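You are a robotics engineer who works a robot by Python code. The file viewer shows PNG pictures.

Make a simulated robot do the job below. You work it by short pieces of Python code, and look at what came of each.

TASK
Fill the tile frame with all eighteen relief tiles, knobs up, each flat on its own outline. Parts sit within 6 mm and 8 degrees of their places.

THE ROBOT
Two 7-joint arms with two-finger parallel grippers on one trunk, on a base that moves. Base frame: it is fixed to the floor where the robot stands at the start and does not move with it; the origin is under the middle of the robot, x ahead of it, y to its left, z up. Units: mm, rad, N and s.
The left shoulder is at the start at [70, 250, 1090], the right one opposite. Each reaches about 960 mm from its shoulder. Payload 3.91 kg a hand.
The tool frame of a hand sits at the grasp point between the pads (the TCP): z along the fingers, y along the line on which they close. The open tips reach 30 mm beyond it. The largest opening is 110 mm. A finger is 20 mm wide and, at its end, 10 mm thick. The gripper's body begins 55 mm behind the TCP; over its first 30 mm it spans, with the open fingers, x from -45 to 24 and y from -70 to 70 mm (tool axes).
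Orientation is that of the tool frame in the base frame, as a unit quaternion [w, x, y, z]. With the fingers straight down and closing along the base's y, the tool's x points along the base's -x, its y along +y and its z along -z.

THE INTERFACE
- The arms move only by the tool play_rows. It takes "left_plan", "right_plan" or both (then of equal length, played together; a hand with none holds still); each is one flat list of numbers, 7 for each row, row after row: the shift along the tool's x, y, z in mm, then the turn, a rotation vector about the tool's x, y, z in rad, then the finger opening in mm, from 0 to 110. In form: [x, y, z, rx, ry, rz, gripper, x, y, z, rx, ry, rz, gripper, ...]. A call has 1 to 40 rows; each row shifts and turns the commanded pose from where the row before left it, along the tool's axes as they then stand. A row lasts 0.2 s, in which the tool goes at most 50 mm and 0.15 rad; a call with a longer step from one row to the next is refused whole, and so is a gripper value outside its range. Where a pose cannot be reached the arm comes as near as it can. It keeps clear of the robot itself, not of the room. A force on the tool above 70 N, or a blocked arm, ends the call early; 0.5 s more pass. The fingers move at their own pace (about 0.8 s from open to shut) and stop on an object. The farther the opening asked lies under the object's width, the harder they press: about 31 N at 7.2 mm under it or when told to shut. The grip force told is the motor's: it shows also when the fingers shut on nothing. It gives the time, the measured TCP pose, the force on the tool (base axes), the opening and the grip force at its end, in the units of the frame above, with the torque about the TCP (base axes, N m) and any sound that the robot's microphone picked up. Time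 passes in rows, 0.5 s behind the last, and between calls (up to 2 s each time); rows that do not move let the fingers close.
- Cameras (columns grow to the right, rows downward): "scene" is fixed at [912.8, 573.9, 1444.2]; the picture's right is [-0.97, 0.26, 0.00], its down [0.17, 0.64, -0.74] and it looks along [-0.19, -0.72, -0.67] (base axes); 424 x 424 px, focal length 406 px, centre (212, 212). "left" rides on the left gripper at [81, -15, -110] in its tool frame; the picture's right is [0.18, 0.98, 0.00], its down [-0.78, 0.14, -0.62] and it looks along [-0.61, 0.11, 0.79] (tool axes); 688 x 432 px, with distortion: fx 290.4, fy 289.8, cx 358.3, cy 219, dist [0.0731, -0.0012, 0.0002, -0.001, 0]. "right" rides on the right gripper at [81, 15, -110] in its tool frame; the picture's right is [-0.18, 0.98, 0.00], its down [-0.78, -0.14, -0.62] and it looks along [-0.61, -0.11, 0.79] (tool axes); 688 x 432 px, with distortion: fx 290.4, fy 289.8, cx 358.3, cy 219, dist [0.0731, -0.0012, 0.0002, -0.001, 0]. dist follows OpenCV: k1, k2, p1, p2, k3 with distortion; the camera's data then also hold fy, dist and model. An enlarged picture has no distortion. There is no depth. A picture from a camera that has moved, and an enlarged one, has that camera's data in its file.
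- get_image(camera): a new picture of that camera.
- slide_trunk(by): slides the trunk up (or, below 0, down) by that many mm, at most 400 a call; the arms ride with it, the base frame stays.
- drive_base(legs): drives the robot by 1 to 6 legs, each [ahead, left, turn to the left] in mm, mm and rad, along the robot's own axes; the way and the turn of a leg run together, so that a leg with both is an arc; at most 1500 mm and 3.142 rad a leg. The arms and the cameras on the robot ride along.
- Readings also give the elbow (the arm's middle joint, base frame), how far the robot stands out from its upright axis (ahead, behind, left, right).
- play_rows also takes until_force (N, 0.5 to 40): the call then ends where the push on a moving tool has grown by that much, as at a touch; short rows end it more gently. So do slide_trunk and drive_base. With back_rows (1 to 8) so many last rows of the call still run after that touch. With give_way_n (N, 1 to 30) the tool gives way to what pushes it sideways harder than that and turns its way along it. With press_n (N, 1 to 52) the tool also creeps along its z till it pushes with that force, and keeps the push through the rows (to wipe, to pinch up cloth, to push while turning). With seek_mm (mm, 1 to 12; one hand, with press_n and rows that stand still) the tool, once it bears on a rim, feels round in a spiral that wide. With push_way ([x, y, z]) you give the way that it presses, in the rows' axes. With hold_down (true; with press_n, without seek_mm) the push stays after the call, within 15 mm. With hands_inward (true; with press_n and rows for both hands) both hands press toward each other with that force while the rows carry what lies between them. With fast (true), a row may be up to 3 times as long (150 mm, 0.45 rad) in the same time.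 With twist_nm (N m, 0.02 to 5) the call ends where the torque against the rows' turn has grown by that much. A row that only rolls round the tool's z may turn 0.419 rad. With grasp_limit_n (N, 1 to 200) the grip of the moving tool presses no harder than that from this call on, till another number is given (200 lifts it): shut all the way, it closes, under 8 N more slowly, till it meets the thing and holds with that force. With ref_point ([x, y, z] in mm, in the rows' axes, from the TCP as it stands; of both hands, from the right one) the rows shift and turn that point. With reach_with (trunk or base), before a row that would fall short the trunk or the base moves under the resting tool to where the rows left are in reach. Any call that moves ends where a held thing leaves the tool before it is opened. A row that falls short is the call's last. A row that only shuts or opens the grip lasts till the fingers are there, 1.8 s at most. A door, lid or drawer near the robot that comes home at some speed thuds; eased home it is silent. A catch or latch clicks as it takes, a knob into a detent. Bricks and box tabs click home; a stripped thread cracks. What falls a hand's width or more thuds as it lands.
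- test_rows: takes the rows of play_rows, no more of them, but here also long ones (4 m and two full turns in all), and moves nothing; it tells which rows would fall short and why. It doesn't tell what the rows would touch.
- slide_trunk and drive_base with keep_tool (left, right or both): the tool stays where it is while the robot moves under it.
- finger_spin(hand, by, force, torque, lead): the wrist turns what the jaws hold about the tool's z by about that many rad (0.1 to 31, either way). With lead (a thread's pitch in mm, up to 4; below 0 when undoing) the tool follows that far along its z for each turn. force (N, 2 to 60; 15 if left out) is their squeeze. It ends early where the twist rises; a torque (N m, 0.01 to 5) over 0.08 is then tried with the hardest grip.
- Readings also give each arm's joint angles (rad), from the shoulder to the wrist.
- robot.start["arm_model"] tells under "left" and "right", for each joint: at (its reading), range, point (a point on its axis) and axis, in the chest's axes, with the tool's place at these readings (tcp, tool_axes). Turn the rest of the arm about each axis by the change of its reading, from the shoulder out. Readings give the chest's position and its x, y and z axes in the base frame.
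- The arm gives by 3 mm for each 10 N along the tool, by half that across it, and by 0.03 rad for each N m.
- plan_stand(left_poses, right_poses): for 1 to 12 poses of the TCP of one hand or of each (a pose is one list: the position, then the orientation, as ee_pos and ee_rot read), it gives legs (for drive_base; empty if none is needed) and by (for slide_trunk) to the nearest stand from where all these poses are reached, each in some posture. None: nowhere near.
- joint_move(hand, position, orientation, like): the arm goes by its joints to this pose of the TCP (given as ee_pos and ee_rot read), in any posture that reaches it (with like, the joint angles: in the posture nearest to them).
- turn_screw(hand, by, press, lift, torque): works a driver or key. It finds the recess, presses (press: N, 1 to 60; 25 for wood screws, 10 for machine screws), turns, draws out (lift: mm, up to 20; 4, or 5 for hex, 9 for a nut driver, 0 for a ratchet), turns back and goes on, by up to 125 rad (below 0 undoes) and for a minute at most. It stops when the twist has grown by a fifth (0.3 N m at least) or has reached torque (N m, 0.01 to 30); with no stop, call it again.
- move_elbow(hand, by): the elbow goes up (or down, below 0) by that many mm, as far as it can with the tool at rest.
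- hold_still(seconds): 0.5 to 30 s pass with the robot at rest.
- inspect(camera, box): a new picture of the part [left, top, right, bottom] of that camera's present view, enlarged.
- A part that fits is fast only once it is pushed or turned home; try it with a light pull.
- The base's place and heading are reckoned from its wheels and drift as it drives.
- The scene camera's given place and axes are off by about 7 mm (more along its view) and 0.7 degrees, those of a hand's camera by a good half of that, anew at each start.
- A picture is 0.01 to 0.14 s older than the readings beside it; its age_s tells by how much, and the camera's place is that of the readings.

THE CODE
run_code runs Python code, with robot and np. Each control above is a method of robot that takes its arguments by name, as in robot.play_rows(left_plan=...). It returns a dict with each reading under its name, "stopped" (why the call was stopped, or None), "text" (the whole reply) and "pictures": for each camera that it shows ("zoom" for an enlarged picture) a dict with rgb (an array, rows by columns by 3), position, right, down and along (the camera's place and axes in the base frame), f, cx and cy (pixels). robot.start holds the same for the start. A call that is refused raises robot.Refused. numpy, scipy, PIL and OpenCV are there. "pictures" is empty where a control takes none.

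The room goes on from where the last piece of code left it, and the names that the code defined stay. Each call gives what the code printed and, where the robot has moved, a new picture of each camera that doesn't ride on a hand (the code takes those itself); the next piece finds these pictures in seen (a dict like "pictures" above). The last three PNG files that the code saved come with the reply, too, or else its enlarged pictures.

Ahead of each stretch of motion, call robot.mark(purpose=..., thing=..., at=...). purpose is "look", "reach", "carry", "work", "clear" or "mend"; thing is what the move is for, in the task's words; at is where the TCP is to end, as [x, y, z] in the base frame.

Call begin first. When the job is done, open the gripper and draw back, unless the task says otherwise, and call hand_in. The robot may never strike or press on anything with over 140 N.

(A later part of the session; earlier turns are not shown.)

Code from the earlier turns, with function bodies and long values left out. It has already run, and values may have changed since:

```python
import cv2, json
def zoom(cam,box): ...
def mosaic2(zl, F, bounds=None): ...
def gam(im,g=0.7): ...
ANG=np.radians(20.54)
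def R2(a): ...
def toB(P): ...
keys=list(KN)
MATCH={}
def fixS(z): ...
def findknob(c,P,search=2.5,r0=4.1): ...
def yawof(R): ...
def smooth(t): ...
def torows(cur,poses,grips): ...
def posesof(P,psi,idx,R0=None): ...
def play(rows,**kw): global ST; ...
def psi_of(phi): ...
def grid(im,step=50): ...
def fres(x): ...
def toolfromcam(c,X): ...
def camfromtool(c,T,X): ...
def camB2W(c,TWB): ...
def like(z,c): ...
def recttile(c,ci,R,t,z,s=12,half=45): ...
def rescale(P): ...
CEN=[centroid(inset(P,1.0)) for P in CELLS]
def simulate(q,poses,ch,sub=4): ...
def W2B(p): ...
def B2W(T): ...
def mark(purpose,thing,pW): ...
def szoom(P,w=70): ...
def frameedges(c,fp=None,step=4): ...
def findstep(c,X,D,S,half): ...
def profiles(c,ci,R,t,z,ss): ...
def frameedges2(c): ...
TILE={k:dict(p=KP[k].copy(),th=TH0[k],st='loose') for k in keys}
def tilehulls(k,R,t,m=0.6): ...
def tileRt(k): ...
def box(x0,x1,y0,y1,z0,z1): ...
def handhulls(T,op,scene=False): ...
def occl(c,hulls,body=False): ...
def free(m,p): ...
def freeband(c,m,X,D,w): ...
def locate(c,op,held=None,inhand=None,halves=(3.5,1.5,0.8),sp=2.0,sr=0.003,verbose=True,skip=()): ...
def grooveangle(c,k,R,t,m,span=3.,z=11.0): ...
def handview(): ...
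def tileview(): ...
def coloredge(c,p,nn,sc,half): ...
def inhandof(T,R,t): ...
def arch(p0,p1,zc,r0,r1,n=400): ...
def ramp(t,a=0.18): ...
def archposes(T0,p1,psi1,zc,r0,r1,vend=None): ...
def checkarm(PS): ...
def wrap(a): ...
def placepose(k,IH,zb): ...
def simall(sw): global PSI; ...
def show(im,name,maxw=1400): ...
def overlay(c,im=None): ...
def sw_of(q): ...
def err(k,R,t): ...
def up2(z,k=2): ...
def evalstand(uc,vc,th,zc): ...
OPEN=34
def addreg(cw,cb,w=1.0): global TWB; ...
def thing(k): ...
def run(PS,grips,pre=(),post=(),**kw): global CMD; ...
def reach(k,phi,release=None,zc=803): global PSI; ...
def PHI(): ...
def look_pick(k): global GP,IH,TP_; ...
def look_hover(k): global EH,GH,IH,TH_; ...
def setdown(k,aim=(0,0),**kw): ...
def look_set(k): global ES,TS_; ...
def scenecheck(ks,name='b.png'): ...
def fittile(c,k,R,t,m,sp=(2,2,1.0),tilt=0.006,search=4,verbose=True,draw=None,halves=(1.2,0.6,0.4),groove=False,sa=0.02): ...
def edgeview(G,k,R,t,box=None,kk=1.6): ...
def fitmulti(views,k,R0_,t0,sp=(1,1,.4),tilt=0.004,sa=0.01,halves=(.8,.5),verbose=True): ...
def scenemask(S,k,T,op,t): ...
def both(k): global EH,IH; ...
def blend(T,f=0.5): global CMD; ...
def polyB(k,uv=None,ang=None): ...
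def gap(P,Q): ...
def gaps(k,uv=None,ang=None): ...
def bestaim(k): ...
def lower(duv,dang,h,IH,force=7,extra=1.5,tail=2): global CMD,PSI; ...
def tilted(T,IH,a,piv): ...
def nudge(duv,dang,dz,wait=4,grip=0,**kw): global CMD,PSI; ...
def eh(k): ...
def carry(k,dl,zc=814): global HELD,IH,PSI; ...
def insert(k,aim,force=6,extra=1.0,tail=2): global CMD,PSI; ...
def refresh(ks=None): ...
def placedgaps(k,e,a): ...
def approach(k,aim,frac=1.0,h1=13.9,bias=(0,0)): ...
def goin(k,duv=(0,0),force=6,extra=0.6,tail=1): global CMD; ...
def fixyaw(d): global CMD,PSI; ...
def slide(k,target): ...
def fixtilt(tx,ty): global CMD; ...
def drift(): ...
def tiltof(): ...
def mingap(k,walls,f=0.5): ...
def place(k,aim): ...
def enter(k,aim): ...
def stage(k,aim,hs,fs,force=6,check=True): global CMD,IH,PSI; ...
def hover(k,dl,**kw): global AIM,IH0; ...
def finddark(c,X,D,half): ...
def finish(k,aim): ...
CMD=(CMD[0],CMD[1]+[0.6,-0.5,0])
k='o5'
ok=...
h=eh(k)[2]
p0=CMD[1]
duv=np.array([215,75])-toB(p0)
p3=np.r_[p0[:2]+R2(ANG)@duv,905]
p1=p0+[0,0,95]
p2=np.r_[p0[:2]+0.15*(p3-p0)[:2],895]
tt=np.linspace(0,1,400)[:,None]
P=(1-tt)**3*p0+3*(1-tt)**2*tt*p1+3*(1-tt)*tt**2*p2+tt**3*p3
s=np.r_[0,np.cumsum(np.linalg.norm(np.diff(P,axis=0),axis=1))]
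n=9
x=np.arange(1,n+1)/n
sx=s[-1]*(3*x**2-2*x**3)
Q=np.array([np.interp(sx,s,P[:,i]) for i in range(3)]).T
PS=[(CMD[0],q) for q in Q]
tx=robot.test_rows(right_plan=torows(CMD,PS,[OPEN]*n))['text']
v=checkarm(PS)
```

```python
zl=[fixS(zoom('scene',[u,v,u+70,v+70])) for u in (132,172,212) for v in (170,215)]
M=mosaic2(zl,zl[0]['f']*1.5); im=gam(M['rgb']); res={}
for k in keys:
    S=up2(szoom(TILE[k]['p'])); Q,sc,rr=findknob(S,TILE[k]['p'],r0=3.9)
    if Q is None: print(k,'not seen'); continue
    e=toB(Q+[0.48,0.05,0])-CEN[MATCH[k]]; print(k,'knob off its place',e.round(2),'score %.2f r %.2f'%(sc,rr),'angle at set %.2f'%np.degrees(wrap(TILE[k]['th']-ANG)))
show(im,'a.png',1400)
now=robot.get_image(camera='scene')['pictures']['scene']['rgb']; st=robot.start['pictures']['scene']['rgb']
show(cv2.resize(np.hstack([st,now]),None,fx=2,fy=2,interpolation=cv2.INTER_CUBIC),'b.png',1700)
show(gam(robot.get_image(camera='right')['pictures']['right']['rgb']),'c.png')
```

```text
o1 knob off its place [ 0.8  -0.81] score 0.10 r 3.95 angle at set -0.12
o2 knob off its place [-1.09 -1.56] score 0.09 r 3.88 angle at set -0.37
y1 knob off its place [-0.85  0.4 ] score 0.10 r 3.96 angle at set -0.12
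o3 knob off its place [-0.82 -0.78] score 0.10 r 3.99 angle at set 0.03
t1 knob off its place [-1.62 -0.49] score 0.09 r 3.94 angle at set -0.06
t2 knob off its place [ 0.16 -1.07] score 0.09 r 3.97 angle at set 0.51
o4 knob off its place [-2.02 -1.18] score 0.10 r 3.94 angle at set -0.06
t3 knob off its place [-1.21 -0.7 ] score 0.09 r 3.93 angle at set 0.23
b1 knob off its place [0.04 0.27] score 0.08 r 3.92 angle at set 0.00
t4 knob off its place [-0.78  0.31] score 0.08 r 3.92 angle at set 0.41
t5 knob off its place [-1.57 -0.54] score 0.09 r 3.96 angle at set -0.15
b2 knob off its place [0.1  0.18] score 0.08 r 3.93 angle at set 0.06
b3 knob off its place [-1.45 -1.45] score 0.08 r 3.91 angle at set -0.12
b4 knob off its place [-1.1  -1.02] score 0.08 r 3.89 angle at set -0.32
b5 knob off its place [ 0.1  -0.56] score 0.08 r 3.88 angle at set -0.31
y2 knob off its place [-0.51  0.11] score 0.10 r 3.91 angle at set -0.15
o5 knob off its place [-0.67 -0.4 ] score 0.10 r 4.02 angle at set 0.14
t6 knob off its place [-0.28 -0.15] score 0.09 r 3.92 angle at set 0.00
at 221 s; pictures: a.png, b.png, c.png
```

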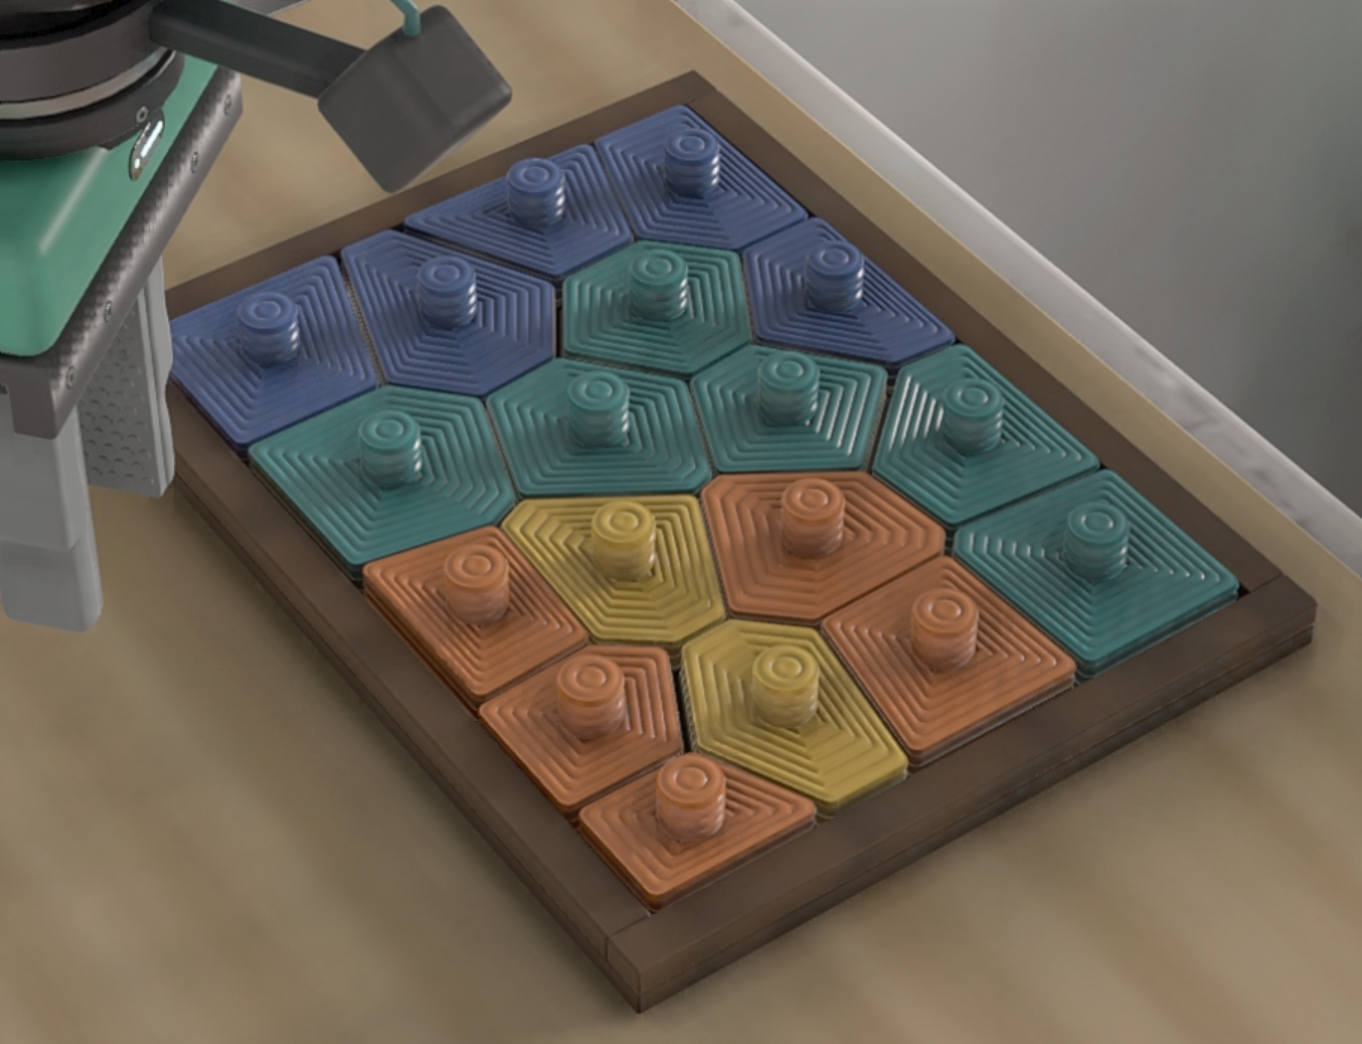

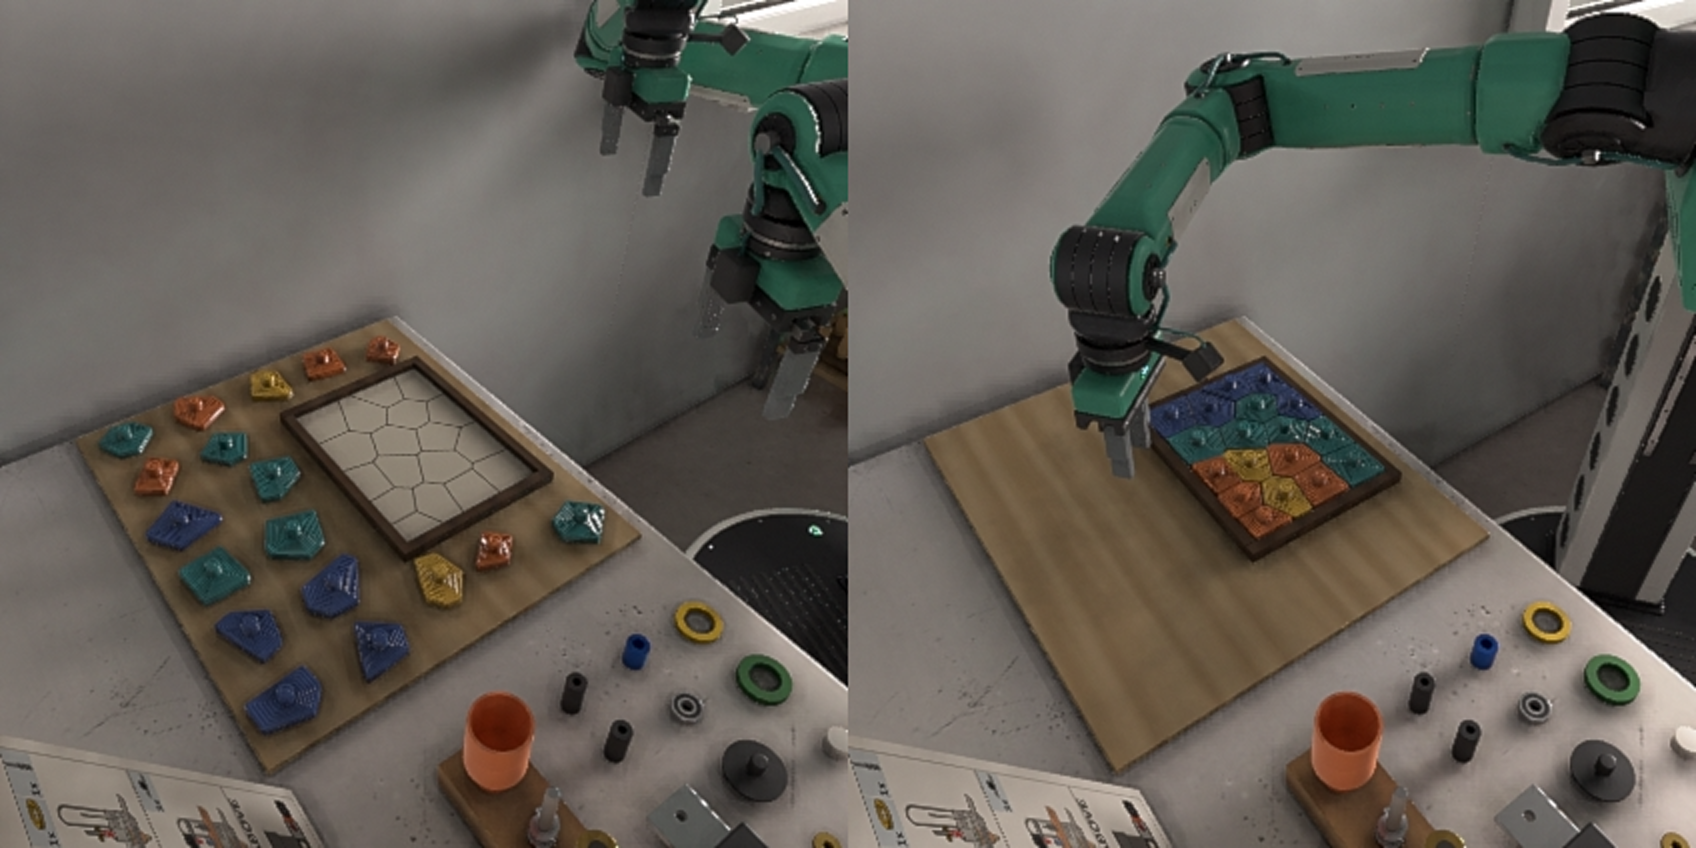

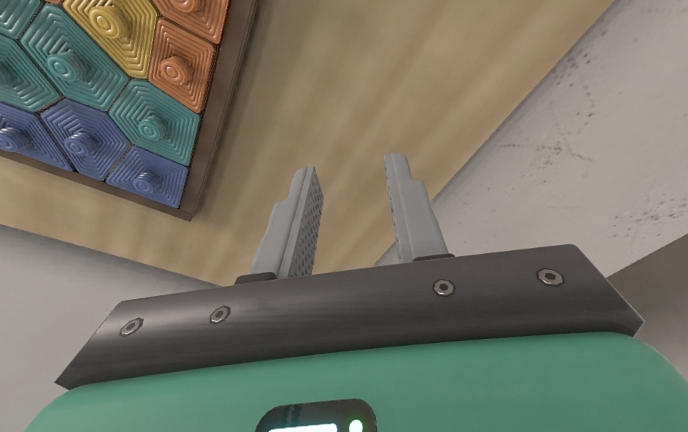

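Request:
hand_in()

```text
Handed in.
```

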